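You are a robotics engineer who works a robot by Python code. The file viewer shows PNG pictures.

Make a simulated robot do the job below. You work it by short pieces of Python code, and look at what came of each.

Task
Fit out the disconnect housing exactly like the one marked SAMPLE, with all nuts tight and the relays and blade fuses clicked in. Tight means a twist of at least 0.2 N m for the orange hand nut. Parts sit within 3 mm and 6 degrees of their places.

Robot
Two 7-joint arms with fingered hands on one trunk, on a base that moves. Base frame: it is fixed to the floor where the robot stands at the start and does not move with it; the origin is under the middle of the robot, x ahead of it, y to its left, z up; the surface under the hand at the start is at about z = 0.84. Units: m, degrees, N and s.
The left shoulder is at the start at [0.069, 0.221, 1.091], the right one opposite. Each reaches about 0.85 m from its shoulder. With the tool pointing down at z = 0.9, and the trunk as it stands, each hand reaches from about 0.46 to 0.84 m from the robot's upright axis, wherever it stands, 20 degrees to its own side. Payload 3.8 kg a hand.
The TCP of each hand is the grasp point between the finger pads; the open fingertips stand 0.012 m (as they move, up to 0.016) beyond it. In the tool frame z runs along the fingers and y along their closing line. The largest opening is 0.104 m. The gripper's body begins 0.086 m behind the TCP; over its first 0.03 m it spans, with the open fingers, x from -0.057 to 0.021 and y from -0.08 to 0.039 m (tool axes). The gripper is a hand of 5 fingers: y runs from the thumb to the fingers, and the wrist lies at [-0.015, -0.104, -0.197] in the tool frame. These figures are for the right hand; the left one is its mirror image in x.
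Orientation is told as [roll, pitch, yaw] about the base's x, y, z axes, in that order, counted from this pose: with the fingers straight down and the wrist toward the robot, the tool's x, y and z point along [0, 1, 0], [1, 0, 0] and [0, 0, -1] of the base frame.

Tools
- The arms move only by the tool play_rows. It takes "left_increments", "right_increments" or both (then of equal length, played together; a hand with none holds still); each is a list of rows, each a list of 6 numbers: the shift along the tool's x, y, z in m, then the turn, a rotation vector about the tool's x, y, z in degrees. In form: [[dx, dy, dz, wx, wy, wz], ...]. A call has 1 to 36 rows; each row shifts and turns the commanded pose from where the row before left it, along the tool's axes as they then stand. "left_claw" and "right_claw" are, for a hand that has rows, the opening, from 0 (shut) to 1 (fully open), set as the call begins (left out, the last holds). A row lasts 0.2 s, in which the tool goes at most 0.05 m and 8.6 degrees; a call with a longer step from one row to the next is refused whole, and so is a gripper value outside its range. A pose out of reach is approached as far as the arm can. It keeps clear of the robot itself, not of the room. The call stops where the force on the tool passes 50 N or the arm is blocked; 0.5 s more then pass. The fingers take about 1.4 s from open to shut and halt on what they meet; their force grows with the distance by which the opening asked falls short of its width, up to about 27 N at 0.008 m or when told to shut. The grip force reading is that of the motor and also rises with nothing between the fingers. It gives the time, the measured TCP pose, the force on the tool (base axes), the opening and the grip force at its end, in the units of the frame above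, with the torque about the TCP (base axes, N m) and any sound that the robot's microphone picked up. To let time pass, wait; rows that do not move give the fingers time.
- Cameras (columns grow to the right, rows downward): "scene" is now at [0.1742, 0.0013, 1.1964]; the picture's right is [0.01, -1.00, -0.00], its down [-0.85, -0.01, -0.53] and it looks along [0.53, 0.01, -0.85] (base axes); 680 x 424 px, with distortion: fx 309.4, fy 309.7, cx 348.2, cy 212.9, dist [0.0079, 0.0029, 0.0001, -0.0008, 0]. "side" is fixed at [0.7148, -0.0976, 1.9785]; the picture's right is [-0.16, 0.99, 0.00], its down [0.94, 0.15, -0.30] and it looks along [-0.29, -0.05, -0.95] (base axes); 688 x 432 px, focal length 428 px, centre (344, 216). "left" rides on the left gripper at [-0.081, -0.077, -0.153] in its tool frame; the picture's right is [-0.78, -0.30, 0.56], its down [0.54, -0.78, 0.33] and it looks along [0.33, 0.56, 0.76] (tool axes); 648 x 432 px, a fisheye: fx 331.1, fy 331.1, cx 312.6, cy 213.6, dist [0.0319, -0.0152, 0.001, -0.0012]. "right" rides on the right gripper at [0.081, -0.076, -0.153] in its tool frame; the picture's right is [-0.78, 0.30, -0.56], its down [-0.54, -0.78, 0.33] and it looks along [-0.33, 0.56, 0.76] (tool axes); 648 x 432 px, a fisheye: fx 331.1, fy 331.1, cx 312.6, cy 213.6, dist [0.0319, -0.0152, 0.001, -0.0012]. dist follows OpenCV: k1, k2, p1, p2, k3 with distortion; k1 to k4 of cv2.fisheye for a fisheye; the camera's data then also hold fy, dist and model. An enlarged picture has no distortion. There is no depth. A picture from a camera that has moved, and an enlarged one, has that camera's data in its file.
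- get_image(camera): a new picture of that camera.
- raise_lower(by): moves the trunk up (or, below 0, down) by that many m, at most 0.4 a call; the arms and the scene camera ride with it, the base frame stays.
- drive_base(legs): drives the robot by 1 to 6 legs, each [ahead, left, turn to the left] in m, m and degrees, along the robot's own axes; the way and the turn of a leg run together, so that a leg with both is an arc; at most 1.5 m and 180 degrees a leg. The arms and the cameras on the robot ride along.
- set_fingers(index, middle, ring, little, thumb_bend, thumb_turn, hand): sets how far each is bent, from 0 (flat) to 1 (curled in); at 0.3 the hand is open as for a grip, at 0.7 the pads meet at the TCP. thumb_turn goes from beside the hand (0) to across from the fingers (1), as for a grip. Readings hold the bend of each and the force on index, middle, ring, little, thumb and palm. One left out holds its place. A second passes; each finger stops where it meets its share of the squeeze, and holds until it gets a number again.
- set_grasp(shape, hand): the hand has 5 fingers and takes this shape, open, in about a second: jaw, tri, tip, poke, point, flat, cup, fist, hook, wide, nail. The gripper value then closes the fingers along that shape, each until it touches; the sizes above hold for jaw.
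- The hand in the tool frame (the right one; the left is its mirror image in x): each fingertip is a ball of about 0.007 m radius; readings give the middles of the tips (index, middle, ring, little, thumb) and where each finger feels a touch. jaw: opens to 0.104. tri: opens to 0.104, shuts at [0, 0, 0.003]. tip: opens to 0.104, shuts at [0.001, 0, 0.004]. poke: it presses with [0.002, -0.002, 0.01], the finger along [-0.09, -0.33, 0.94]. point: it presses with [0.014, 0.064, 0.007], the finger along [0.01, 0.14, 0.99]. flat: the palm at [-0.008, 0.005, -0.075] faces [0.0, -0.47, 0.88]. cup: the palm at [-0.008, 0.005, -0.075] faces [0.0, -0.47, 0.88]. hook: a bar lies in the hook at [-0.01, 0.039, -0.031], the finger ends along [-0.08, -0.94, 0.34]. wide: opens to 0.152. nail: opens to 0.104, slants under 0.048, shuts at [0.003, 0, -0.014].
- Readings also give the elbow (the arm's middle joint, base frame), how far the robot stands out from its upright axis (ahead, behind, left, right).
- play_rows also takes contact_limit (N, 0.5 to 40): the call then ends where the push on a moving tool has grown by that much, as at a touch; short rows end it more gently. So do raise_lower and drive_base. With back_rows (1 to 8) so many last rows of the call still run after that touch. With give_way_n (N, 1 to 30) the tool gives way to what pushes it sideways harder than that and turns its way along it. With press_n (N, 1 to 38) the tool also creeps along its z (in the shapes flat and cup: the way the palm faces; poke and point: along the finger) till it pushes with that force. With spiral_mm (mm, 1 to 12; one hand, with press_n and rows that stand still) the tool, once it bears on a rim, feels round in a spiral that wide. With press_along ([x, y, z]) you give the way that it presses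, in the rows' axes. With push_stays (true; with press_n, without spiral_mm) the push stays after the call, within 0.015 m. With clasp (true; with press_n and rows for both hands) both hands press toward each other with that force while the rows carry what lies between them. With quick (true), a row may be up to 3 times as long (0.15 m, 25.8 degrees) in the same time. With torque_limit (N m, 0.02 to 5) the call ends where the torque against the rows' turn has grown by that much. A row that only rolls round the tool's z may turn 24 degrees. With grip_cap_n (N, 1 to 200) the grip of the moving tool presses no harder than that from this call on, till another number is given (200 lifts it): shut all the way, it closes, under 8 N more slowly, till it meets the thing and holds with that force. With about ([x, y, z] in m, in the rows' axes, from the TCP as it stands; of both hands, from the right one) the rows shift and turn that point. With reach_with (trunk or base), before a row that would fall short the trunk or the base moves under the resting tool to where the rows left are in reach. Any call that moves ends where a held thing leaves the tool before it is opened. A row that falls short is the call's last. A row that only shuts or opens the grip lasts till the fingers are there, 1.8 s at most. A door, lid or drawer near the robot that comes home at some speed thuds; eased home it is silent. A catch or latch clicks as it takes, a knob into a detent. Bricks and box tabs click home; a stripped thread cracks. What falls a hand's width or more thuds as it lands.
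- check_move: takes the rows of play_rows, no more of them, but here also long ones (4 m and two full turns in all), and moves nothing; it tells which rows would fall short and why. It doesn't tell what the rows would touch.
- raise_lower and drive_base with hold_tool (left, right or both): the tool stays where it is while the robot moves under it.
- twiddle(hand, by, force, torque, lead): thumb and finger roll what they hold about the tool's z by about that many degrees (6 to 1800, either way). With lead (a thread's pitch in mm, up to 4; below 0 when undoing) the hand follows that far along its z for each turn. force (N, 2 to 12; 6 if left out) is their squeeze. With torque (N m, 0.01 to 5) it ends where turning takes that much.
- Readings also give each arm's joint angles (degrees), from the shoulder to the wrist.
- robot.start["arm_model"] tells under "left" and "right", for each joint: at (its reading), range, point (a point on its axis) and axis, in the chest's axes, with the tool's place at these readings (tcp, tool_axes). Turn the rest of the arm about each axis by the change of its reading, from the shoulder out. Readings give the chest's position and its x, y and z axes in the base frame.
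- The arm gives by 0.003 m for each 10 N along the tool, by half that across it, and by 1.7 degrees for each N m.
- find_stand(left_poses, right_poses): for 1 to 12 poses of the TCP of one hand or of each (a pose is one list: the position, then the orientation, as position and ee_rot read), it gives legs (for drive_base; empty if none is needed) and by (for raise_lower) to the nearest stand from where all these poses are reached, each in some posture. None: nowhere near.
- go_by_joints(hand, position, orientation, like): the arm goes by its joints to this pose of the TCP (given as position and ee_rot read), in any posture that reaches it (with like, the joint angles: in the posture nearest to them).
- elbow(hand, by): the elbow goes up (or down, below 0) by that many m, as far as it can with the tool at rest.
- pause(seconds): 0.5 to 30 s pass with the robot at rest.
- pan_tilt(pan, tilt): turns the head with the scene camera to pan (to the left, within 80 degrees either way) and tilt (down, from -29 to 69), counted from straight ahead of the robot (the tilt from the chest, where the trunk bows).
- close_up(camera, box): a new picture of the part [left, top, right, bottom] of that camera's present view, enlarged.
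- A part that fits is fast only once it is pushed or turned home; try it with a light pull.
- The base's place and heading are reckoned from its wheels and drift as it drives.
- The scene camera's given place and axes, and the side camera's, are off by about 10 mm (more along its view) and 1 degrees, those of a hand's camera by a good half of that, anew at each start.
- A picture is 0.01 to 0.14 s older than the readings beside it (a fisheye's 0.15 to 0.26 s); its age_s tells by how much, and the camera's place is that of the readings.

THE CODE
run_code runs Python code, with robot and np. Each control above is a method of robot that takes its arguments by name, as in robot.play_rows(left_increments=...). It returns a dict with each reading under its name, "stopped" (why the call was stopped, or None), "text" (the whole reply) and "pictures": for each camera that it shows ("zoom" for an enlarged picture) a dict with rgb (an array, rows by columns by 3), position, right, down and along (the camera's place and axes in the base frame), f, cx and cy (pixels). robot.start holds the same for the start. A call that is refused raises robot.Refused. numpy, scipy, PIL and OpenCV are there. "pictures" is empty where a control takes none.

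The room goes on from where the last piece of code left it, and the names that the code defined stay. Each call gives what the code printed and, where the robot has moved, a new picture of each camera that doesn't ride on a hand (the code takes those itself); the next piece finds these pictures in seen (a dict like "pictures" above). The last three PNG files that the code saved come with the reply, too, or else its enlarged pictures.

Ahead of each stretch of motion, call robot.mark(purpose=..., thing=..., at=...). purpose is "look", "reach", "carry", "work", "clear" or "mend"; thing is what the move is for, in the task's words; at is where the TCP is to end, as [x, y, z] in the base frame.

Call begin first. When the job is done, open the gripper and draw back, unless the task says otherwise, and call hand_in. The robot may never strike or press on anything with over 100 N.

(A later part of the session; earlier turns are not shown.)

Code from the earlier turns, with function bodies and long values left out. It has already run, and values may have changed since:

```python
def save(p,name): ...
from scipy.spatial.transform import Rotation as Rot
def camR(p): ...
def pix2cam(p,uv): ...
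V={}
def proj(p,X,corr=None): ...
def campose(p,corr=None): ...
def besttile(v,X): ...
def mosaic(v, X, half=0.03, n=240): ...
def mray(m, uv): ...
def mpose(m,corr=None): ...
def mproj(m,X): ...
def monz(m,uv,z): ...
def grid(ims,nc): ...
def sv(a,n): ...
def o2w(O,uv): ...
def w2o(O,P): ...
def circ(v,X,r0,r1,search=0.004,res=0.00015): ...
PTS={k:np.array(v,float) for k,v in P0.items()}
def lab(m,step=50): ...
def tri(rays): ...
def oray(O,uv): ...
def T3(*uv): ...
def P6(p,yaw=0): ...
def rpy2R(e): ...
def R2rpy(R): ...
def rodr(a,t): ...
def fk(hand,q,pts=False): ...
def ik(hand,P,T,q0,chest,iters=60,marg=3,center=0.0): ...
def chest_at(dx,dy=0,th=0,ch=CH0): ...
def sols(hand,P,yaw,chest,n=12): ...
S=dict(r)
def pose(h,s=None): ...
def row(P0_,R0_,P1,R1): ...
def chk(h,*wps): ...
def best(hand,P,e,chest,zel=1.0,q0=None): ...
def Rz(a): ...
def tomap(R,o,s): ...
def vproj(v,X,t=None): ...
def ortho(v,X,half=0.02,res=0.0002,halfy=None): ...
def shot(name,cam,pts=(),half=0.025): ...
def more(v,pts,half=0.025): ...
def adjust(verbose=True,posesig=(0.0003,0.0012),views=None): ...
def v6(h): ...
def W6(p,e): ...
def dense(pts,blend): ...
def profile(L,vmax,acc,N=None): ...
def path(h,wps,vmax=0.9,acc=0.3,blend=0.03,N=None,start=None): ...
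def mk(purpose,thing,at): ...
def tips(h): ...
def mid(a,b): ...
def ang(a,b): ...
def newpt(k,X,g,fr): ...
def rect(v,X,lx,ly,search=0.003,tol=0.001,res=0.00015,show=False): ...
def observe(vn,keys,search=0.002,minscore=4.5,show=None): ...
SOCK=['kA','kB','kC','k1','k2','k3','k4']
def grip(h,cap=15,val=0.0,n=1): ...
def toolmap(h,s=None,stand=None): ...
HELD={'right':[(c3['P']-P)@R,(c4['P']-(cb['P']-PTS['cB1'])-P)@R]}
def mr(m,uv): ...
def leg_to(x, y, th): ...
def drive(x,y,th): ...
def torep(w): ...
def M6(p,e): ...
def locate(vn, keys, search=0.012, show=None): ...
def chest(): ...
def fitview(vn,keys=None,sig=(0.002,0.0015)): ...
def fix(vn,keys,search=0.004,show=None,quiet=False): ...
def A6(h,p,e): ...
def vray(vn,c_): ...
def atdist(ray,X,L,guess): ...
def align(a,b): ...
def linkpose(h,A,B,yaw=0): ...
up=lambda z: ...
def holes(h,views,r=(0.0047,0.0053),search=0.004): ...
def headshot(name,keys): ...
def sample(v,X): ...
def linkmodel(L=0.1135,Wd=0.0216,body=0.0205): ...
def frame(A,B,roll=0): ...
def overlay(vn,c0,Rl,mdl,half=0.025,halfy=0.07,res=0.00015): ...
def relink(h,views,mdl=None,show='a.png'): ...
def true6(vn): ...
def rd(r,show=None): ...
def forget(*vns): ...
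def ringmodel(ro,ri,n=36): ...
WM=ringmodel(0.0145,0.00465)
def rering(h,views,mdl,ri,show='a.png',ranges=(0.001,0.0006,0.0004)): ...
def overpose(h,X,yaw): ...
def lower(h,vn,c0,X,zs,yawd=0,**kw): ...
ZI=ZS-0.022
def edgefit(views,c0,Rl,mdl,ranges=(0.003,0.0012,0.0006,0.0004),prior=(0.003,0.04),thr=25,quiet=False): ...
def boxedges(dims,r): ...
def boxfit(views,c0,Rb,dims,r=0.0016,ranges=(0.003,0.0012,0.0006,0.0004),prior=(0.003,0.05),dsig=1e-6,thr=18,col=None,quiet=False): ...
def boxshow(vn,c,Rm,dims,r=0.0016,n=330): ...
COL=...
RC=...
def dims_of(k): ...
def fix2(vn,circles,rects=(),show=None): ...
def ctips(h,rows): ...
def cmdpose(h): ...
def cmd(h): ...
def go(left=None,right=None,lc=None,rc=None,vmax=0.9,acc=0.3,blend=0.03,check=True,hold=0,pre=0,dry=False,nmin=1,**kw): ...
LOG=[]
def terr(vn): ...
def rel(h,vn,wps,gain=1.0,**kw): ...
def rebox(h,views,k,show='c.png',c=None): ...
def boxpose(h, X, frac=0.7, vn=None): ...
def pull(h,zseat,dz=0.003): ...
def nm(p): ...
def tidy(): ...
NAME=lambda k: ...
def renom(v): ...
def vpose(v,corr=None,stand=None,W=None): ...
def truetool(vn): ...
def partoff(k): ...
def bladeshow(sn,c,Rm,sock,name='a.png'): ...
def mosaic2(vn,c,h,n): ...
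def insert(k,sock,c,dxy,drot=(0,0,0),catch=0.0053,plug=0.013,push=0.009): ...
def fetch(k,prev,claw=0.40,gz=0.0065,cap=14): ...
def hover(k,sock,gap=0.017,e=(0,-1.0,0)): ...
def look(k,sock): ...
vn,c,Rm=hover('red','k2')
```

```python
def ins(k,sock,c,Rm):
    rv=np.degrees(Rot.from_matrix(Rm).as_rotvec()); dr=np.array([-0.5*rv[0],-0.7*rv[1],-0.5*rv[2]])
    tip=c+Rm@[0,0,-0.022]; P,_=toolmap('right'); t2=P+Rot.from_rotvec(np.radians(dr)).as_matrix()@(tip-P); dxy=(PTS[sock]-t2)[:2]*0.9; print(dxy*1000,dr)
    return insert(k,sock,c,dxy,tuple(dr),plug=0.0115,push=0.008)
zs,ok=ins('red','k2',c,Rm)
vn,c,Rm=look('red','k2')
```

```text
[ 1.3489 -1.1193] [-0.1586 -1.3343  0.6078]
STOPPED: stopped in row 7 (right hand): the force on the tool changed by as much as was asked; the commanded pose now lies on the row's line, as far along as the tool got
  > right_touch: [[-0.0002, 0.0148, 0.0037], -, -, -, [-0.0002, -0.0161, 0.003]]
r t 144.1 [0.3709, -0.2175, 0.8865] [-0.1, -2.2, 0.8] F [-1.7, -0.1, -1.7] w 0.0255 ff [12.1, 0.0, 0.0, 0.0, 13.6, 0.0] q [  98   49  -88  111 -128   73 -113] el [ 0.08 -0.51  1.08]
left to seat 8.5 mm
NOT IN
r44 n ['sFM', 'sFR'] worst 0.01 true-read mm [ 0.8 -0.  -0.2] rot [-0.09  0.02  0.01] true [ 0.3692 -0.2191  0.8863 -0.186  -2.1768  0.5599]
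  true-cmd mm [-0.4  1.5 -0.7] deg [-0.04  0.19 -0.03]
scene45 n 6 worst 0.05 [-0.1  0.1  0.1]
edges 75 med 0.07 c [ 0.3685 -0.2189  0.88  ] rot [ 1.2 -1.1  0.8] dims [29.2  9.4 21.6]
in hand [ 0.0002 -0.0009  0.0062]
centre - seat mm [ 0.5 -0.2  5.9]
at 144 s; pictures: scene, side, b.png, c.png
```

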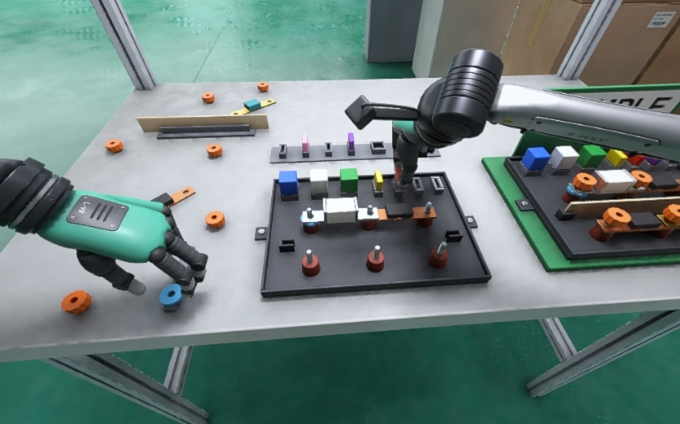

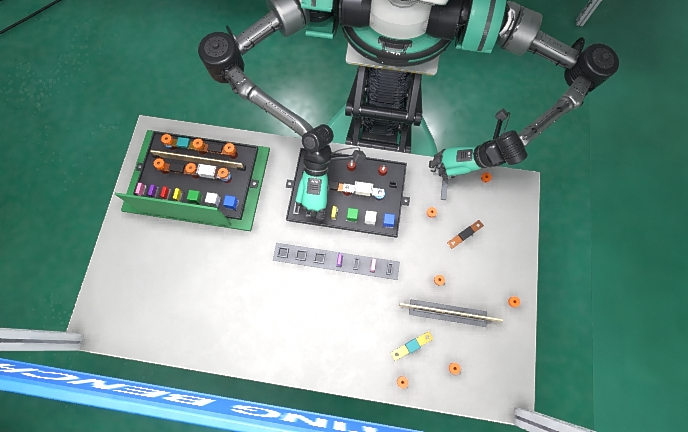

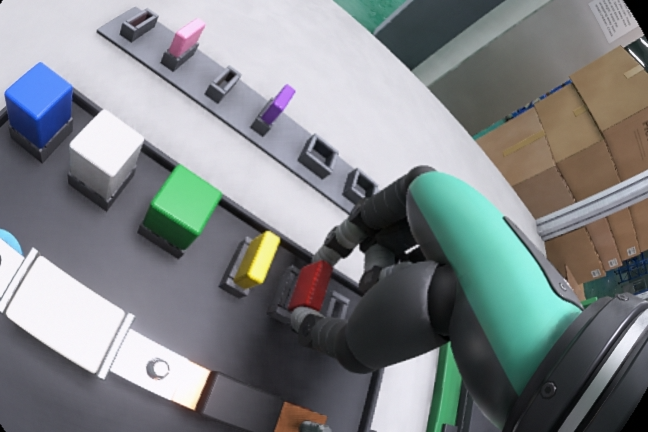

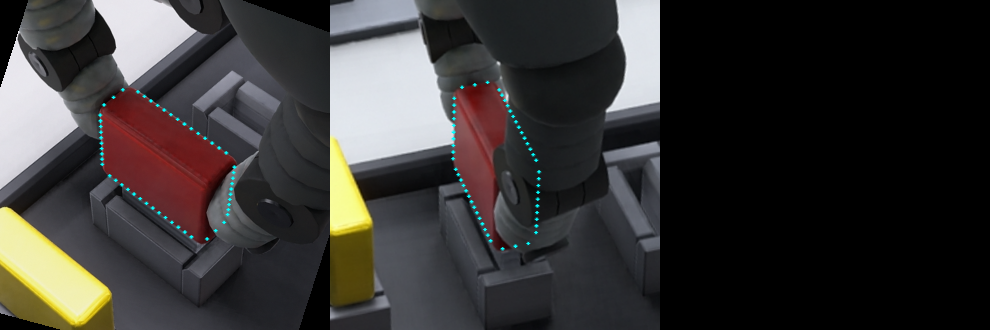

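```python
def press(k,zs,push=0.008):
    h='right'; p=cmd(h).copy(); mk('work',NAME(k),[*p[:2],zs]); F=np.array(S[h+'_ft_force'][:2]); F=np.where(np.abs(F)>1.5,F,0)
    a=p+[F[0]*0.0004,F[1]*0.0004,-0.001,0,0,0]; b=a.copy(); b[2]=zs-push
    r=go(right=[a,b],vmax=0.05,acc=0.05,blend=0.0005,contact_limit=18,check=False)
    snap='snap' in r['text']; print('snap',snap,'left %.1f'%((S[h+'_position'][2]-zs)*1000))
    if snap: pull(h,zs)
    return snap
press('red',0.8863-0.0059)
vn,c,Rm=look('red','k2')
```

```text
> right_touch: [[0.0, 0.0141, 0.0048], -, -, -, [-0.0002, -0.0161, 0.0027]]
  > heard: snap
r t 145.7 [0.3721, -0.2199, 0.8788] [0.0, -2.7, 0.8] F [-2.0, 0.6, 10.3] w 0.0256 ff [12.6, 0.0, 0.1, 0.1, 15.6, 0.0] q [  97   49  -88  111 -130   72 -113] el [ 0.08 -0.51  1.07]
snap True left -1.6
  > right_mean force: [-0.11, 1.32, -4.51]
  > right_touch: [[0.0008, 0.0145, 0.0037], -, -, -, [0.001, -0.016, 0.0037]]
r t 146.8 [0.3716, -0.2189, 0.8816] [-0.1, -2.1, 0.8] F [-0.4, 0.7, -5.7] w 0.0254 ff [11.8, 0.0, 0.0, 0.0, 12.6, 0.0] q [  98   49  -88  111 -129   72 -113] el [ 0.08 -0.51  1.08]
pull: rose 2.8 mm [-0.11, 1.32, -4.51]
r46 n ['sFM'] worst 0.00 true-read mm [ 0.1  0.4 -0.5] rot [-0.1  -0.01  0.01] true [ 0.3691 -0.22    0.8811 -0.2035 -2.1045  0.5588]
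  true-cmd mm [ 0.2  0.5 -2.6] deg [-0.06  0.26 -0.03]
scene47 n 6 worst 0.05 [-0.1  0.1  0.1]
edges 76 med 0.02 c [ 0.3682 -0.2189  0.8752] rot [ 2.5 -0.3  0.4] dims [29.2  9.4 21.6]
in hand [ 0.0011 -0.0011  0.0058]
centre - seat mm [ 0.1 -0.1  1.1]
at 147 s; pictures: scene, side, b.png, c.png
```

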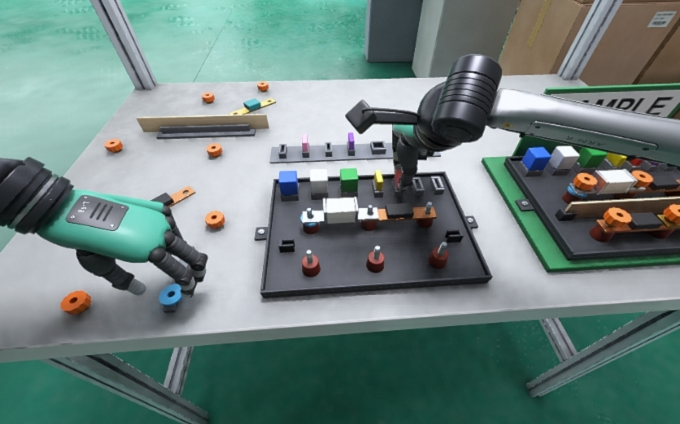

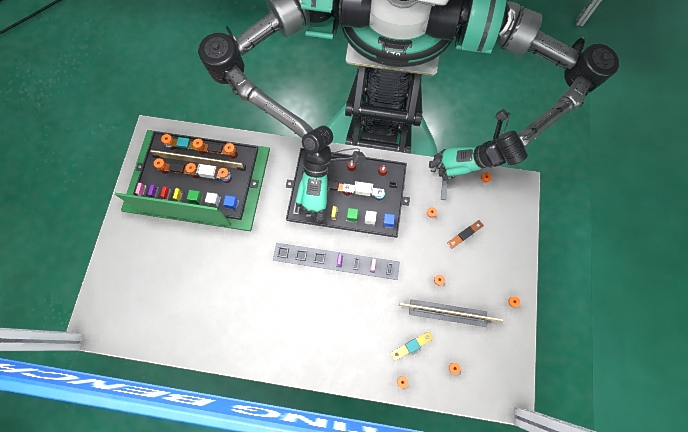

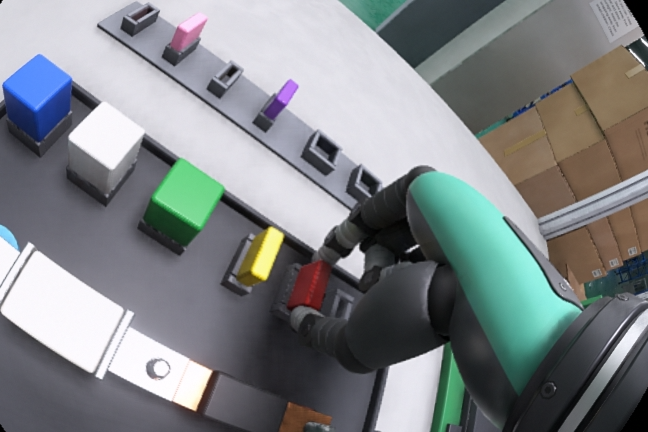

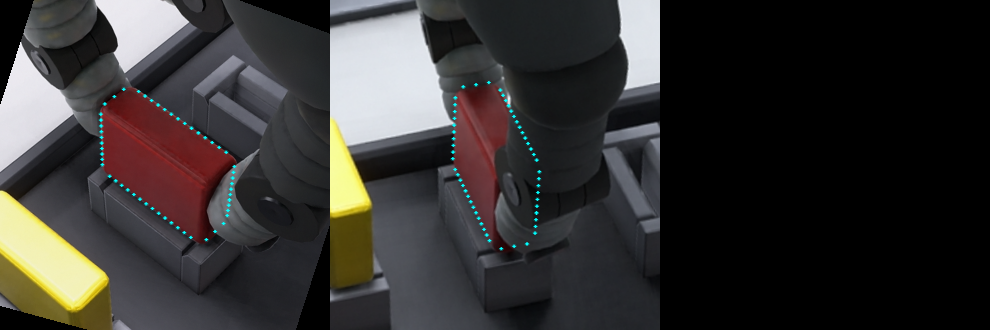

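```python
def rebox(h,views,k,show='c.png',c=None):
    P,R=truetool(views[0]); c0=P+R@HELD[h][0] if c is None else c; Rb=R@HELD[h][1] if len(HELD[h])>1 and np.shape(HELD[h][1])==(3,3) and not np.allclose(HELD[h][1],np.eye(3)) else np.eye(3)
    for vn in views: more(V[vn],[c0],0.036)
    c,Rm,dm=boxfit(views,c0,Rb,dims_of(k),col=COL[k],prior=(np.array([0.002,0.002,0.00012]),0.02)); HELD[h]=[(c-P)@R,R.T@Rm]; print('in hand',HELD[h][0])
    if show: sv(grid([boxshow(vn,c,Rm,dm) for vn in views],3),show)
    return c,Rm
fetch('purple','red')
vn,c,Rm=hover('purple','k3',e=(0,-1.5,0))
```

```text
r t 149.9 [0.3715, -0.2179, 0.9118] [-0.1, -2.1, 0.7] F [-0.4, 0.1, -0.3] w 0.0421 ff [0.0, 0.1, 0.0, 0.0, 0.0, 0.0] q [ 100   49  -86  111 -125   75 -115] el [ 0.08 -0.51  1.09]
  > right_mean force: [-0.16, -0.1, -0.17]
r t 152.1 [0.4964, -0.1463, 0.8907] [-0.2, -0.3, 0.4] F [-0.4, 0.4, -0.4] w 0.0421 ff [0.0, 0.0, 0.0, 0.0, 0.0, 0.1] q [  99   21  -86   69 -122   67 -127] el [ 0.15 -0.39  1.08]
part minus tool, mm [ -0.8  -0.3 -22.1] by reading [ -1.5  -0.5 -22.3]
r t 153.1 [0.4946, -0.148, 0.8747] [-0.1, -0.2, 0.4] F [-0.5, -0.3, -0.1] w 0.0421 ff [0.1, 0.1, 0.0, 0.0, 0.0, 0.1] q [  98   21  -87   69 -123   66 -126] el [ 0.15 -0.39  1.08]
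  > right_mean force: [0.78, 0.07, 0.14]
  > right_touch: [[0.0011, 0.0142, 0.0048], -, -, -, [0.0017, -0.0164, 0.003]]
r t 154.6 [0.4949, -0.1479, 0.8744] [-0.1, -0.3, 0.4] F [1.8, -1.6, 1.3] w 0.0238 ff [14.4, 0.0, 0.1, 0.0, 12.8, 0.1] q [  98   21  -87   69 -124   66 -126] el [ 0.15 -0.39  1.08]
[[0.0011, 0.018, 0.0039], [-0.0093, -0.0045, -0.0529], [0.0007, -0.0208, 0.0029]] 13.6
  > right_mean force: [-0.35, -0.16, -0.38]
  > right_touch: [[-0.0003, 0.014, 0.0037], -, -, -, [0.0002, -0.0157, 0.0031]]
r t 157.6 [0.3699, -0.2519, 0.8972] [-0.1, -1.5, 0.3] F [0.1, -0.2, -0.5] w 0.0226 ff [13.5, 0.0, 0.0, 0.1, 13.5, 0.1] q [  98   54  -86  112 -125   72 -118] el [ 0.06 -0.53  1.08]
r49 n ['sFM', 'sFR'] worst 0.04 true-read mm [ 0.1  0.7 -0.7] rot [ 0.07 -0.01  0.02] true [ 0.3673 -0.2527  0.8965 -0.0287 -1.5151  0.0677]
  true-cmd mm [-1.   1.2 -0.3] deg [-0.03 -0.02  0.07]
scene50 n 6 worst 0.05 [-0.1  0.   0.2]
edges 72 med 0.11 c [ 0.3659 -0.2516  0.8907] rot [-0.3 -0.2 -0.9] dims [29.2  9.4 21.6]
in hand [ 0.0011 -0.0016  0.0057]
centre - seat mm [-2.2  2.  16.6]
blade tip - slot mm [-2.1  1.9  5.4]
at 158 s; pictures: scene, side, b.png, c.png, a.png
```

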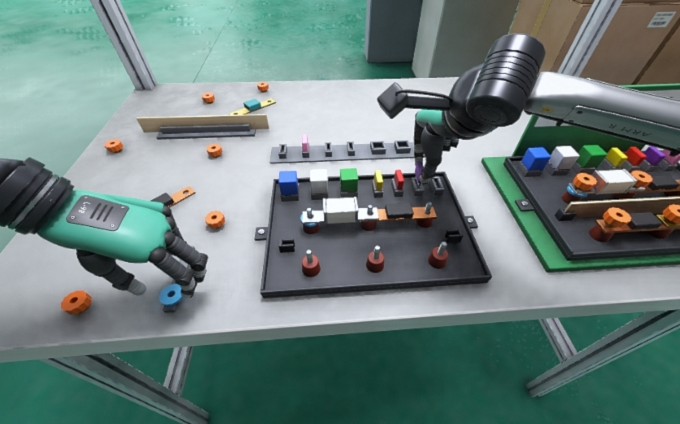

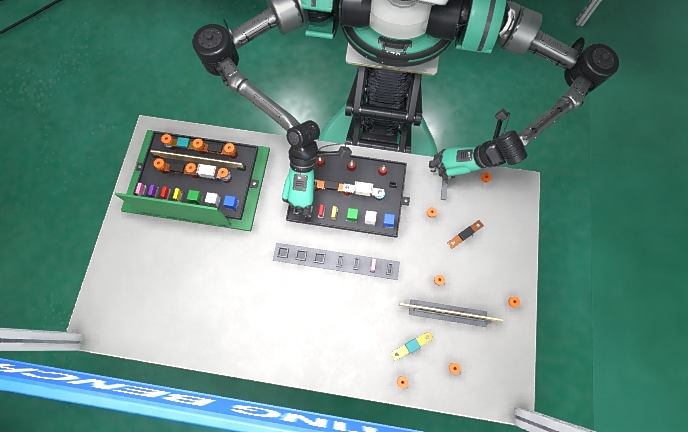

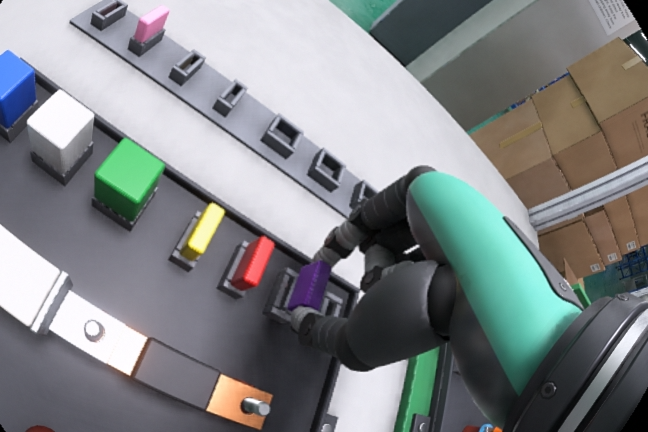

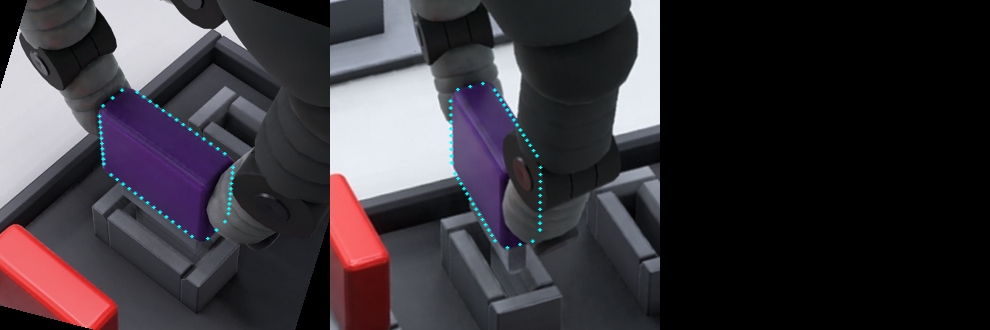

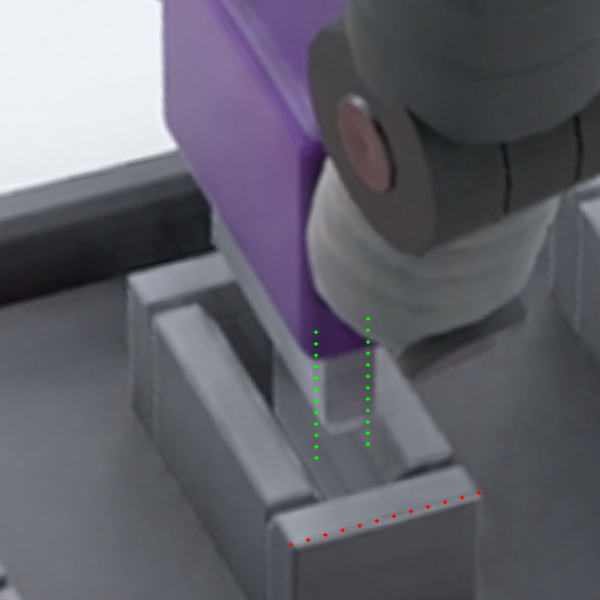

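```python
zs,ok=insert('purple','k3',c,(0.0017,-0.0014),(0,0,0.3),catch=0.006,plug=0.0115,push=0.008)
vn,c,Rm=look('purple','k3')
```

```text
STOPPED: stopped in row 6 (right hand): the force on the tool changed by as much as was asked; the commanded pose now lies on the row's line, as far along as the tool got
  > right_touch: [[-0.0001, 0.0137, 0.005], -, -, -, [-0.0001, -0.0164, 0.0031]]
r t 159.4 [0.3732, -0.2536, 0.8858] [-0.1, -1.5, 0.3] F [-0.3, -0.3, -0.6] w 0.0223 ff [13.7, 0.1, 0.0, 0.1, 14.0, 0.1] q [  97   54  -86  112 -126   71 -117] el [ 0.06 -0.53  1.08]
left to seat 5.9 mm
  > right_touch: [[-0.0001, 0.0145, 0.0036], -, -, -, [0.0005, -0.0166, 0.0029]]
  > heard: snap
r t 161.0 [0.3712, -0.2526, 0.881] [0.1, -1.9, 0.4] F [-2.3, 0.5, 10.6] w 0.0225 ff [14.4, 0.0, 0.0, 0.0, 16.1, 0.0] q [  96   54  -86  111 -128   70 -117] el [ 0.06 -0.53  1.07]
snap True left 1.1
  > right_mean force: [-0.44, 0.8, -2.86]
  > right_touch: [[-0.0001, 0.0138, 0.0038], -, -, -, [-0.0005, -0.0163, 0.0032]]
r t 162.1 [0.3713, -0.2529, 0.8811] [0.1, -1.3, 0.3] F [-0.1, 1.5, -3.3] w 0.0222 ff [13.3, 0.0, 0.0, 0.0, 13.8, 0.1] q [  96   54  -86  111 -127   71 -117] el [ 0.06 -0.53  1.07]
pull: rose 0.1 mm [-0.44, 0.8, -2.86]
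r51 n ['sFM', 'sFR'] worst 0.03 true-read mm [ 0.7 -0.2  0.1] rot [-0.08 -0.09  0.  ] true [ 0.3693 -0.2546  0.8812  0.0227 -1.3902  0.055 ]
  true-cmd mm [-0.2  0.4 -2.1] deg [ 0.02  0.07 -0.22]
scene52 n 6 worst 0.05 [-0.1 -0.   0.1]
edges 65 med 0.01 c [ 0.3676 -0.2534  0.8753] rot [ 1.2 -0.6  1. ] dims [29.2  9.4 21.6]
in hand [ 0.0012 -0.0019  0.0058]
centre - seat mm [-0.4  0.2  1.2]
at 162 s; pictures: scene, side, b.png, c.png
```

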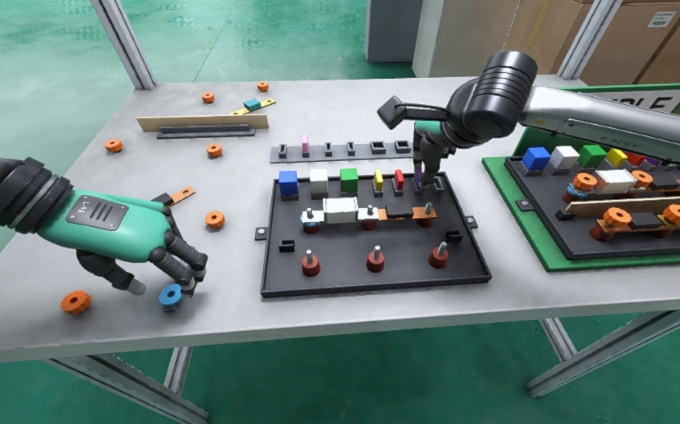

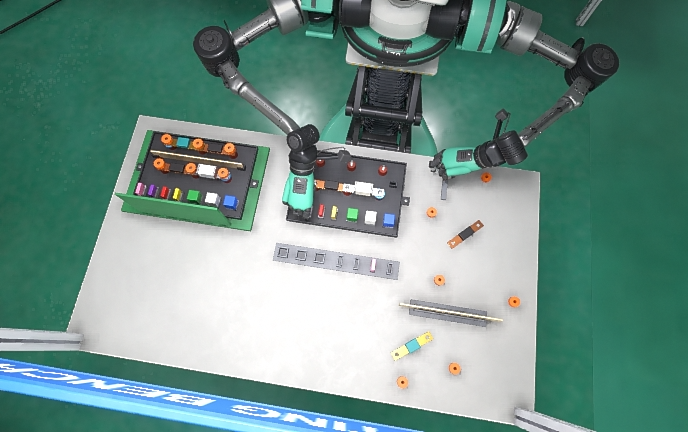

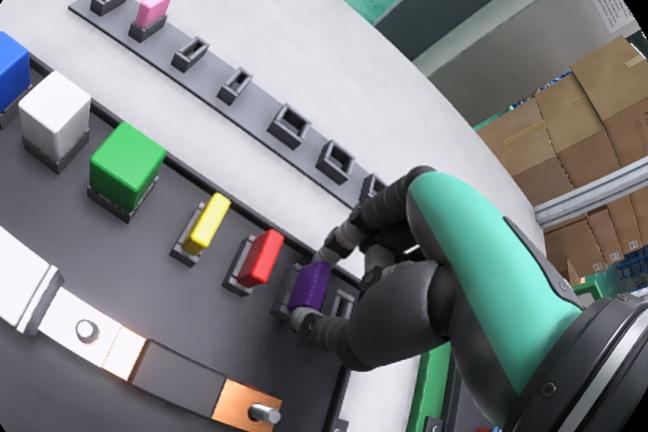

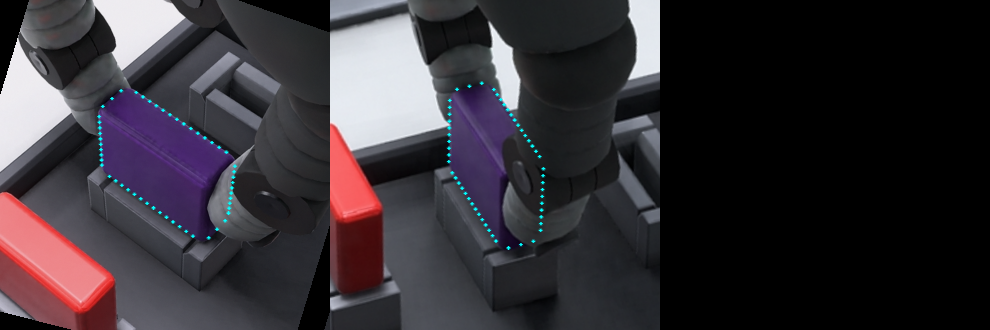

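```python
fetch('pink','purple')
HELD['right'][0]=np.array([0.0006,-0.0011,0.0058])
vn,c,Rm=hover('pink','k4',e=(0,-1.3,0))
```

```text
r t 164.6 [0.3724, -0.2535, 0.9106] [0.1, -1.4, 0.3] F [0.2, -0.1, -0.3] w 0.0395 ff [0.0, 0.0, 0.0, 0.1, 0.1, 0.0] q [  98   54  -84  112 -124   73 -119] el [ 0.06 -0.53  1.09]
  > right_mean force: [0.13, -0.13, 0.18]
r t 167.1 [0.4945, -0.0563, 0.8908] [0.0, -0.4, 0.3] F [-0.1, -0.2, -0.2] w 0.0395 ff [0.0, 0.1, 0.1, 0.0, 0.1, 0.0] q [  99    5  -86   56 -124   69 -124] el [ 0.16 -0.31  1.08]
part minus tool, mm [ -0.2   0.2 -21.9] by reading [  0.   -0.5 -22.4]
r t 168.3 [0.4944, -0.0548, 0.8753] [0.0, -0.3, 0.3] F [0.2, 0.0, -0.3] w 0.0395 ff [0.0, 0.0, 0.0, 0.1, 0.0, 0.0] q [  98    5  -87   56 -125   67 -123] el [ 0.16 -0.31  1.08]
  > right_mean force: [-0.05, 0.05, -0.06]
  > right_touch: [[0.0004, 0.0137, 0.003], -, -, -, [0.0, -0.0153, 0.003]]
r t 169.6 [0.4946, -0.0552, 0.8753] [0.0, -0.4, 0.3] F [0.8, -0.3, 0.6] w 0.0236 ff [13.0, 0.0, 0.1, 0.1, 12.6, 0.1] q [  98    5  -87   56 -125   67 -123] el [ 0.16 -0.31  1.08]
[[0.0001, 0.0182, 0.0032], [-0.0075, -0.0046, -0.0514], [-0.0003, -0.0211, 0.0025]] 14.1
  > right_mean force: [-0.27, -0.14, -0.17]
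  > right_touch: [[0.0004, 0.0141, 0.0042], -, -, -, [0.0005, -0.0156, 0.0035]]
r t 173.3 [0.372, -0.2877, 0.8958] [0.1, -1.2, 0.2] F [0.3, 0.1, 0.0] w 0.0231 ff [13.7, 0.1, 0.0, 0.0, 13.6, 0.1] q [  96   59  -84  112 -124   70 -122] el [ 0.04 -0.55  1.08]
r54 n ['sFM', 'sFR'] worst 0.01 true-read mm [ 0.1  0.1 -0. ] rot [ 0.03 -0.04  0.  ] true [ 0.3693 -0.2891  0.8958  0.1338 -1.2423 -0.0463]
  true-cmd mm [ 0.3 -0.  -1.2] deg [ 0.13  0.06 -0.05]
scene55 n 6 worst 0.06 [-0.   0.1  0.1]
edges 61 med 0.10 c [ 0.3688 -0.2902  0.89  ] rot [ 2.1 -1.3 -0.1] dims [29.2  9.4 21.6]
in hand [-0.0012 -0.0006  0.0058]
centre - seat mm [ 0.8 -1.8 15.8]
blade tip - slot mm [ 1.3 -1.   4.6]
at 173 s; pictures: scene, side, b.png, c.png, a.png
```

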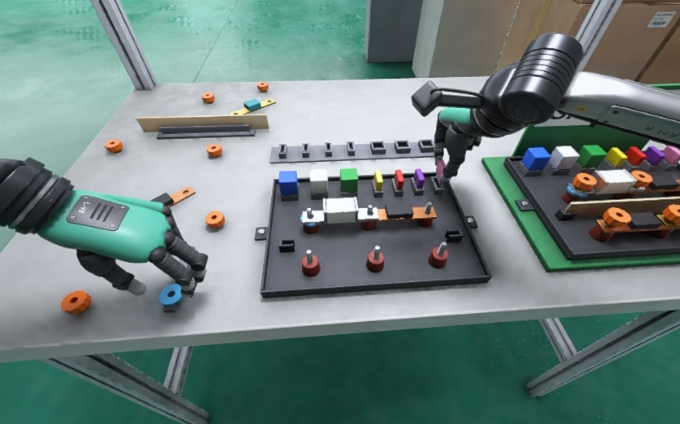

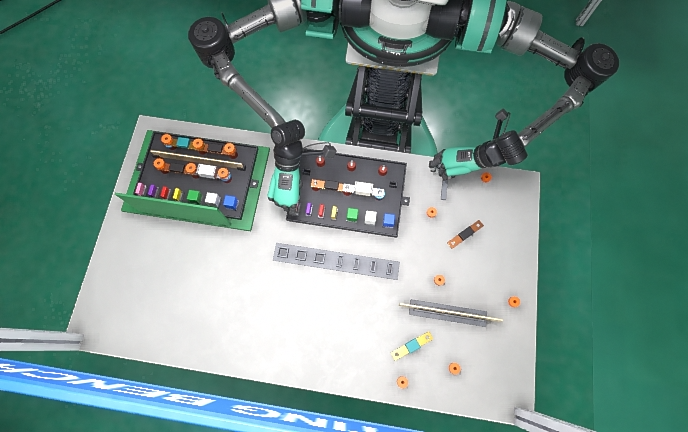

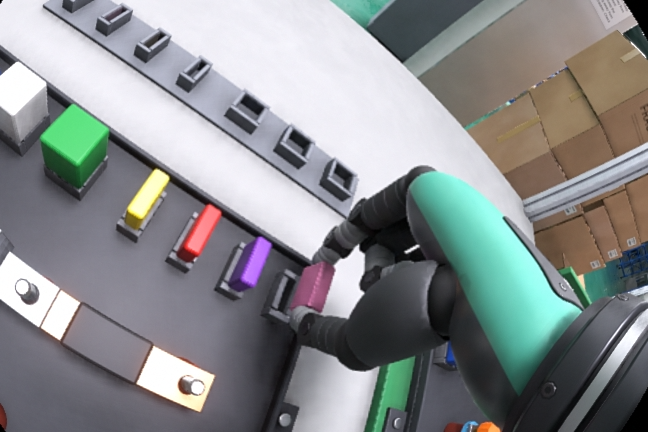

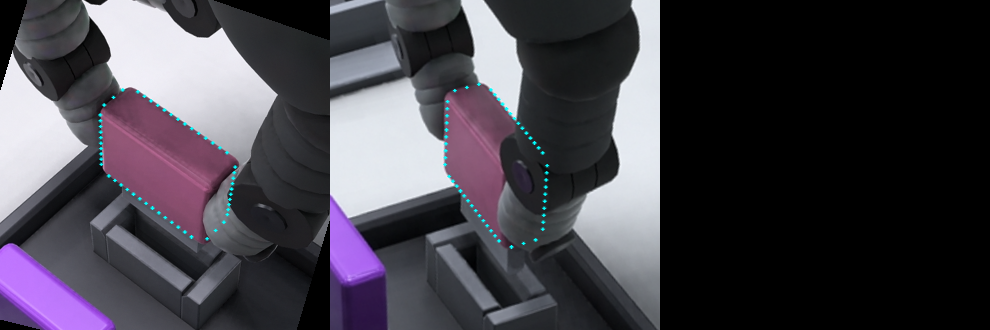

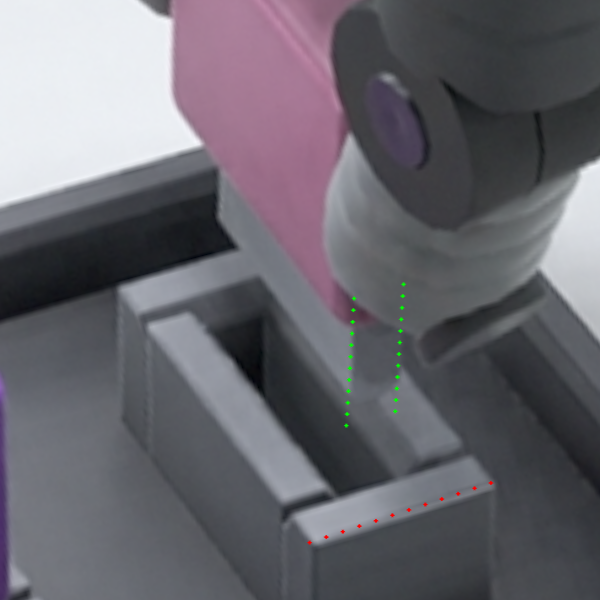

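```python
zs,ok=insert('pink','k4',c,(-0.0009,0.0014),(0,0,0),catch=0.006,plug=0.0115,push=0.008)
vn,c,Rm=look('pink','k4')
```

```text
STOPPED: stopped in row 7 (right hand): the force on the tool changed by as much as was asked; the commanded pose now lies on the row's line, as far along as the tool got
  > right_touch: [[-0.0001, 0.0144, 0.0039], -, -, -, [0.0013, -0.0158, 0.003]]
r t 175.2 [0.3717, -0.2854, 0.8846] [0.1, -1.4, 0.2] F [0.2, 0.0, 1.2] w 0.0232 ff [14.0, 0.1, 0.0, 0.1, 13.5, 0.0] q [  95   59  -85  112 -125   69 -121] el [ 0.04 -0.55  1.08]
left to seat 4.7 mm
  > right_touch: [[-0.0004, 0.0141, 0.004], -, -, -, [0.0018, -0.0159, 0.0028]]
  > heard: snap
r t 176.7 [0.3713, -0.2868, 0.8785] [0.2, -1.7, 0.2] F [0.2, -1.2, 9.9] w 0.0239 ff [15.0, 0.0, 0.1, 0.0, 14.6, 0.0] q [  94   59  -85  112 -126   68 -121] el [ 0.04 -0.55  1.08]
snap True left -1.4
  > right_mean force: [1.35, -0.48, -5.92]
  > right_touch: [[-0.0006, 0.0143, 0.0038], -, -, -, [0.0018, -0.0166, 0.0027]]
r t 177.9 [0.3715, -0.2852, 0.8802] [0.1, -1.3, 0.3] F [0.9, -1.1, -7.1] w 0.0229 ff [13.4, 0.0, 0.0, 0.0, 12.7, 0.0] q [  95   59  -85  112 -125   68 -121] el [ 0.04 -0.55  1.07]
pull: rose 1.7 mm [1.35, -0.48, -5.92]
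r56 n ['sFM', 'sFR'] worst 0.06 true-read mm [-0.7 -1.1 -0.1] rot [ 0.    0.07 -0.17] true [ 0.368  -0.2878  0.8801  0.1031 -1.2323 -0.1196]
  true-cmd mm [-0.4 -0.3 -3.2] deg [ 0.1   0.13 -0.08]
scene57 n 6 worst 0.06 [-0.1  0.   0.1]
edges 47 med 0.08 c [ 0.3674 -0.2888  0.8743] rot [ 1.  -1.4 -0.3] dims [29.2  9.4 21.6]
in hand [-0.0011 -0.0008  0.0057]
centre - seat mm [-0.7 -0.4  0.2]
at 178 s; pictures: scene, side, b.png, c.png
```

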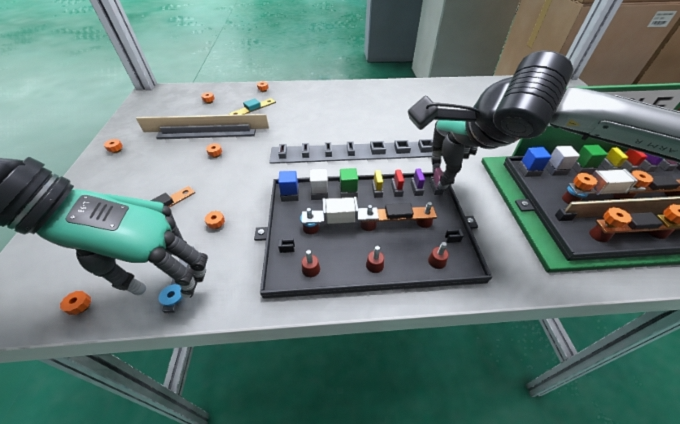

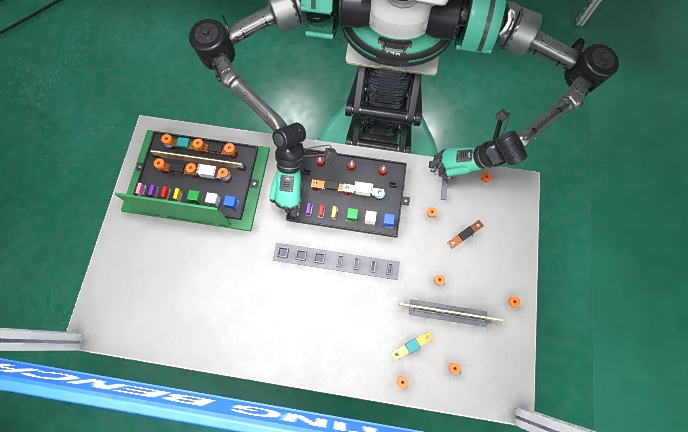

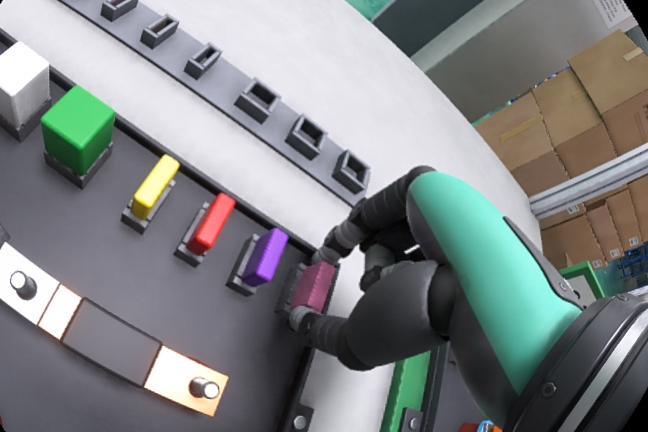

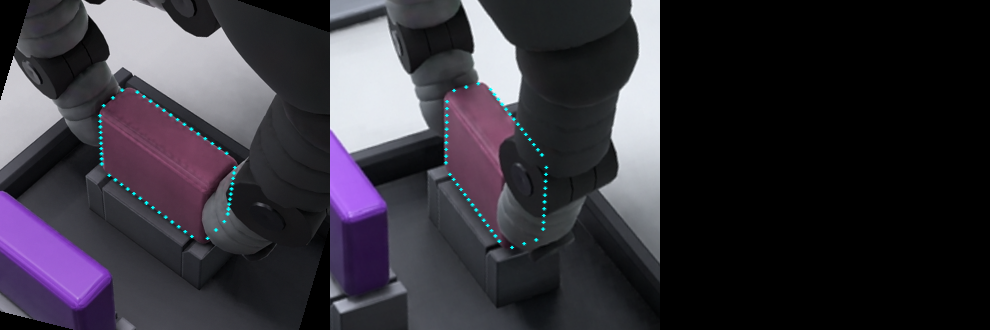

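```python
p=cmd('right'); mk('clear','pink blade fuse',[0.33,-0.44,1.07])
go(right=[W6(p[:3]+up(0.06),p[3:]),W6([0.33,-0.44,1.07],0)],rc=0.40,pre=2,acc=0.25,blend=0.03)
headshot('sceneA',['sNL','sNM','sFL','sFM','sFR','scL','nutB','sNR']); shot('sideA','side')
PL=dict(zip(['blue','white','green','yellow','red','purple','pink'],SOCK)); ims=[]
for k,s_ in PL.items():
    c0=PTS[s_]+up(dims_of(k)[2]/2); more(V['sceneA'],[c0],0.03); more(V['sideA'],[c0],0.03)
    b=boxfit(['sceneA','sideA'],c0,np.eye(3),dims_of(k),col=COL[k],prior=(0.002,0.02),quiet=True); print(k,((b[0]-c0)*1000).round(1),np.degrees(Rot.from_matrix(b[1]).as_rotvec()).round(1)); ims.append(boxshow('sceneA',*b,n=240))
sv(grid(ims,4),'a.png')
sdA=V['sideA']['full']; sc5=V['scene5']['full']
def fray(v,uv): R,o=vpose(v); return (o,R@pix2cam(v['full'],uv)[0])
print('sign corner',tri([fray(V['sideA'],(216,208)),fray(V['scene5'],(455,96))]))
```

```text
r t 182.6 [0.3297, -0.4401, 1.0694] [0.2, 0.0, 0.4] F [-0.1, -0.9, -0.6] w 0.0405 ff [0.0, 0.0, 0.0, 0.0, 0.0, 0.0] q [ 109   76  -68  105  -99   84 -152] el [-0.04 -0.59  1.12]
sceneA n 8 worst 0.05 [-0.1  0.   0.1]
blue [-0.3 -0.3  0.4] [ 0.9 -0.6  0.7]
white [-0.1 -0.2  0.4] [ 1.7 -0.8  1. ]
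green [-0.3  0.1  0.4] [ 0.1 -0.3  0.6]
yellow [ 0.2 -0.2  0.5] [ 2.  -0.8  1.1]
red [-0.2 -0.1  0.8] [ 1.9 -0.6  0.5]
purple [ 0.1 -0.2  0.6] [0.7 0.1 0.5]
pink [-0.1 -0.7  0.5] [ 0.1 -0.   0.6]
sign corner (array([ 0.4386, -0.46  ,  0.9936]), [np.float64(0.59), np.float64(0.59)])
at 183 s; pictures: scene, side, a.png
```

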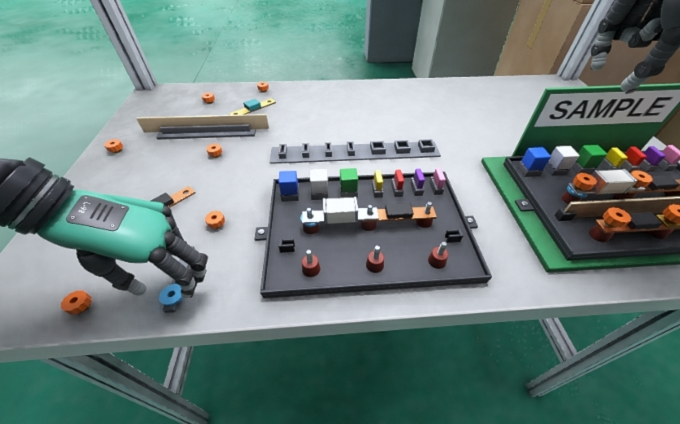

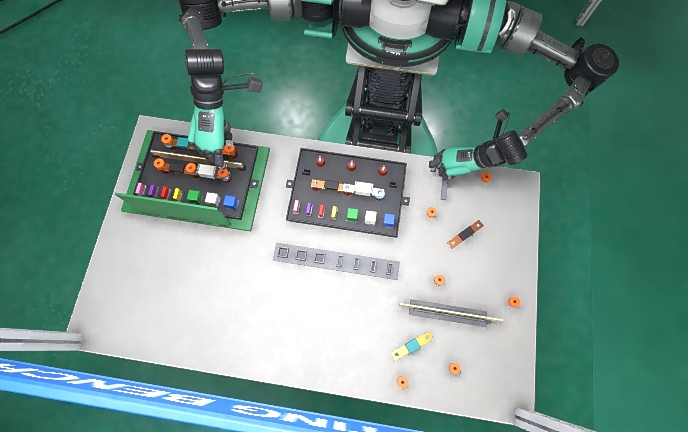

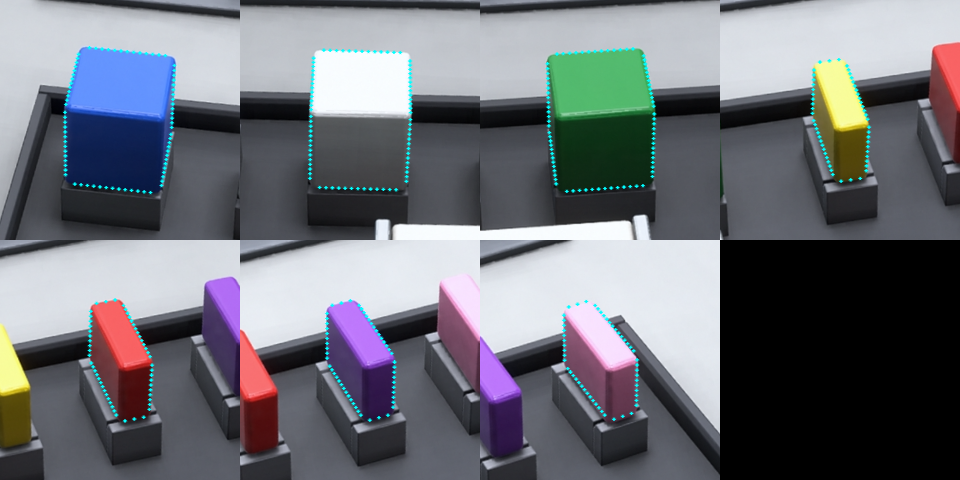

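```python
forget('sceneA')
def lview(keys,rects=(),show=None):
    vn=nm('l'); v=shot(vn,'left'); fix2(vn,keys,rects,show); save(v['full'],'b.png'); return vn
vn=lview(['w1','sNL','sFL','sNM']); W1=PTS['w1'].copy()
mk('reach','blue washer',W1+up(0.003))
rel('left',vn,[W6([W1[0],W1[1],0.8552],-90)],gain=0.6,vmax=0.2,acc=0.08,hold=2); forget(vn)
vn=lview(['w1','sNL','sFL','sNM']); terr(vn); t=true6(vn); print(t[:3]-W1); forget(vn)
assert 0.8540<t[2]<0.8562
grip('left',10)
vn=nm('l'); v=shot(vn,'left',['w1'],0.03); fix2(vn,['sNL','sFL','sNM']); sv(v['tiles'][0]['rgb'],'a.png'); forget(vn)
P,R=truetool(vn); c_=circ(v,PTS['w1']+up(0.0005),0.0044,0.0049,0.003); HELD['left']=[(c_['P']-P)@R]; print(HELD['left'])
```

```text
l58 n ['w1', 'sNL', 'sFL', 'sNM'] worst 0.06 true-read mm [ 0.  -0.2  0.9] rot [-0.    0.11 -0.06] true [  0.1933   0.1123   0.8743   0.0878  -0.0028 -90.2124]
  true-cmd mm [0.3 0.  0.3] deg [ 0.02 -0.   -0.03]
  > left_mean force: [-0.21, -0.07, -0.32]
l t 183.9 [0.1947, 0.1118, 0.8549] [0.2, 0.0, -89.9] F [0.4, 0.5, -0.3] w 0.0443 ff [0.0, 0.0, 0.0, 0.1, 0.0, 0.0] q [ 60  77 -53 122 110 -68 -54] el [-0.06  0.41  1.05]
l59 n ['w1', 'sNL', 'sFL', 'sNM'] worst 0.05 true-read mm [ 0.6 -0.3 -0.1] rot [-0.04 -0.01 -0.06] true [  0.1942   0.1107   0.8548   0.2078  -0.0402 -90.2081]
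  true-cmd mm [ 1.1 -0.5 -0.2] deg [ 0.22 -0.04 -0.23]
[ 0.0009 -0.0005  0.0025]
  > left_mean force: [0.04, 0.08, 0.15]
  > left_touch: [[-0.0062, 0.0118, 0.0044], [0.0073, 0.0131, 0.0038], -, -, [0.0022, -0.0138, 0.0033]]
l t 185.6 [0.1946, 0.1118, 0.855] [0.2, 0.0, -89.9] F [0.5, -0.3, -0.3] w 0.0221 ff [4.1, 4.9, 0.0, 0.1, 8.2, 0.0] q [ 60  77 -53 122 110 -68 -54] el [-0.06  0.41  1.05]
[[-0.0089, 0.0158, 0.0048], [0.0095, 0.0171, 0.004], [0.0002, -0.0187, 0.0025]] 7.0
l60 n ['sNL', 'sFL', 'sNM'] worst 0.05 true-read mm [ 0.5 -0.2  0. ] rot [-0.04 -0.01 -0.05] true [  0.194    0.1109   0.855    0.209   -0.0391 -90.1985]
[array([0.0001, 0.0014, 0.0022])]
at 186 s; pictures: scene, side, b.png, a.png
```

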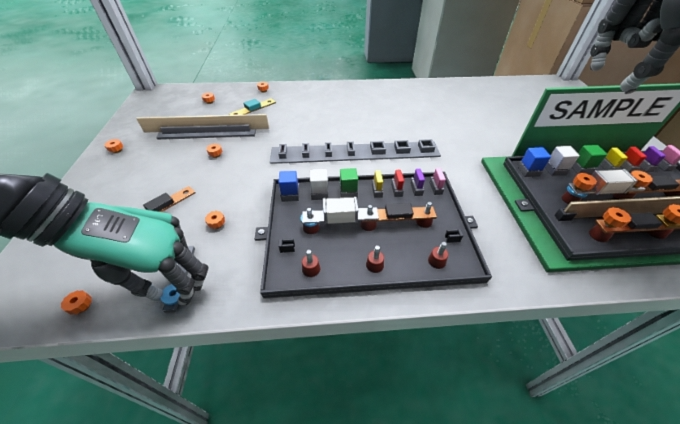

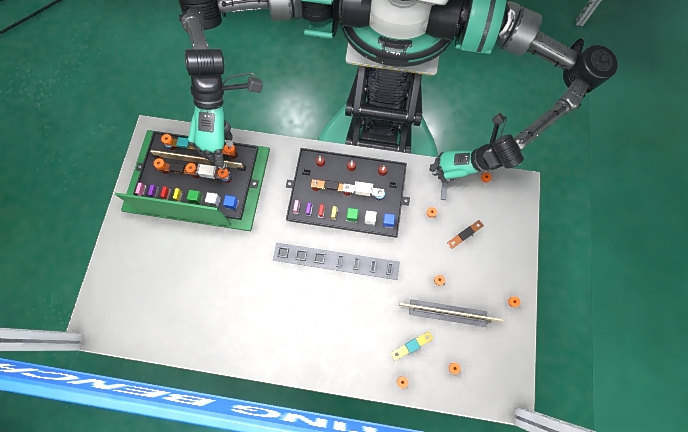

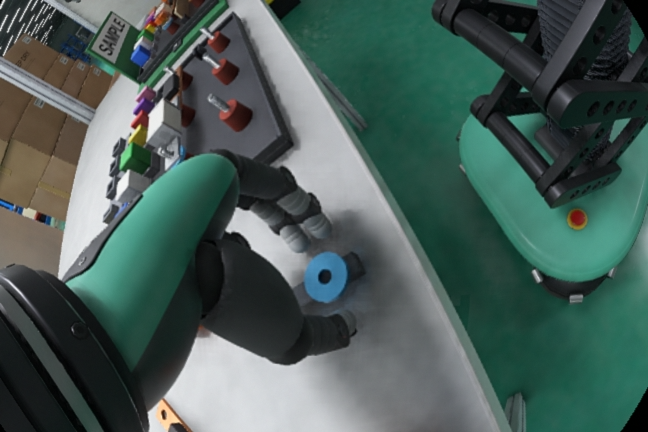

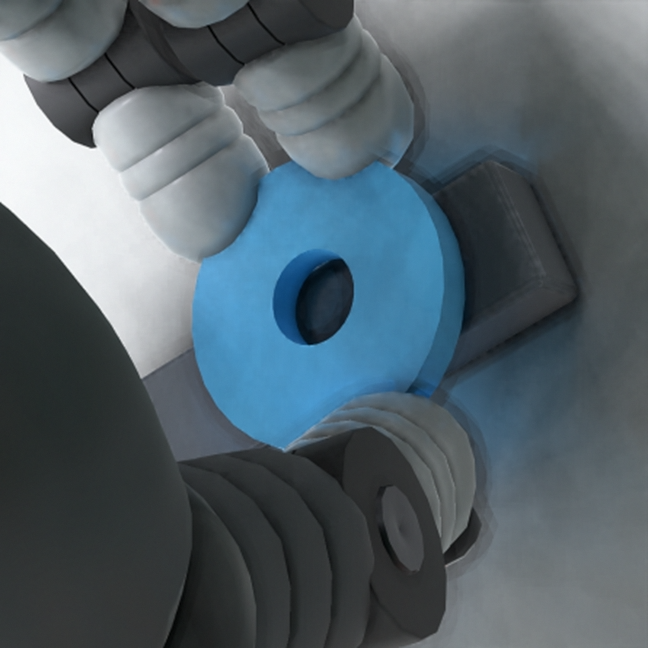

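```python
HELD['left']=[np.array([0.0004,-0.0005,0.0015])]
Pp=overpose('left',PTS['sNR']+up(0.011),-70)
mk('carry','blue washer',[Pp[0],Pp[1],ZI+0.005])
p=cmd('left')
go(left=[W6(p[:3]+up(0.08),-88),M6(Pp+up(0.03),-70),M6(Pp,-70)],blend=0.025,hold=2,vmax=0.7,acc=0.22)
vn=lview(['sNM','sFM','sFR','scR','sFL'],show='c.png'); sn=nm('scene')
headshot(sn,['sNL','sNM','sFR','scL','nutB','sFL'])
c0,n0=rering('left',[vn,sn],WM,0.00465); print(c0-PTS['sNR']); terr(vn); forget(sn)
```

```text
> left_mean force: [0.24, 0.45, -0.15]
  > left_touch: [[-0.0062, 0.0114, 0.004], [0.0069, 0.0126, 0.0044], -, -, [0.0012, -0.0134, 0.0031]]
l t 189.6 [0.2209, -0.248, 0.9045] [0.0, 0.0, -69.5] F [-0.2, -0.2, -0.7] w 0.0206 ff [2.9, 4.3, 0.1, 0.1, 6.3, 0.0] q [ 85  13 -72 103  66 -71  17] el [0.14 0.17 1.02]
l61 n ['sFM'] worst 0.00 true-read mm [-0.4  0.6 -0. ] rot [ 0.06 -0.06 -0.12] true [  0.2178  -0.2483   0.9045   0.0784   0.0314 -69.8728]
scene62 n 6 worst 0.04 [-0.2  0.1  0.1]
  l61 7.5 [-0.  -0.6];  scene62 7.2 [ 0.1 -0.7]; tri [ 0.2177 -0.2481  0.9035] [np.float64(0.03), np.float64(0.03)]
edges 64 median mm 0.04 shift [-0.1  0.   0.1] [ -0.14   0.42 -10.05]
centre [ 0.2176 -0.248   0.9036] normal [0.0075 0.0017 1.    ] in hand [-0.0001 -0.0003  0.0009]
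[-0.0003  0.0005  0.0113]
  true-cmd mm [ 0.1  0.9 -0.3] deg [0.08 0.03 0.13]
at 190 s; pictures: scene, side, c.png, b.png, a.png
```

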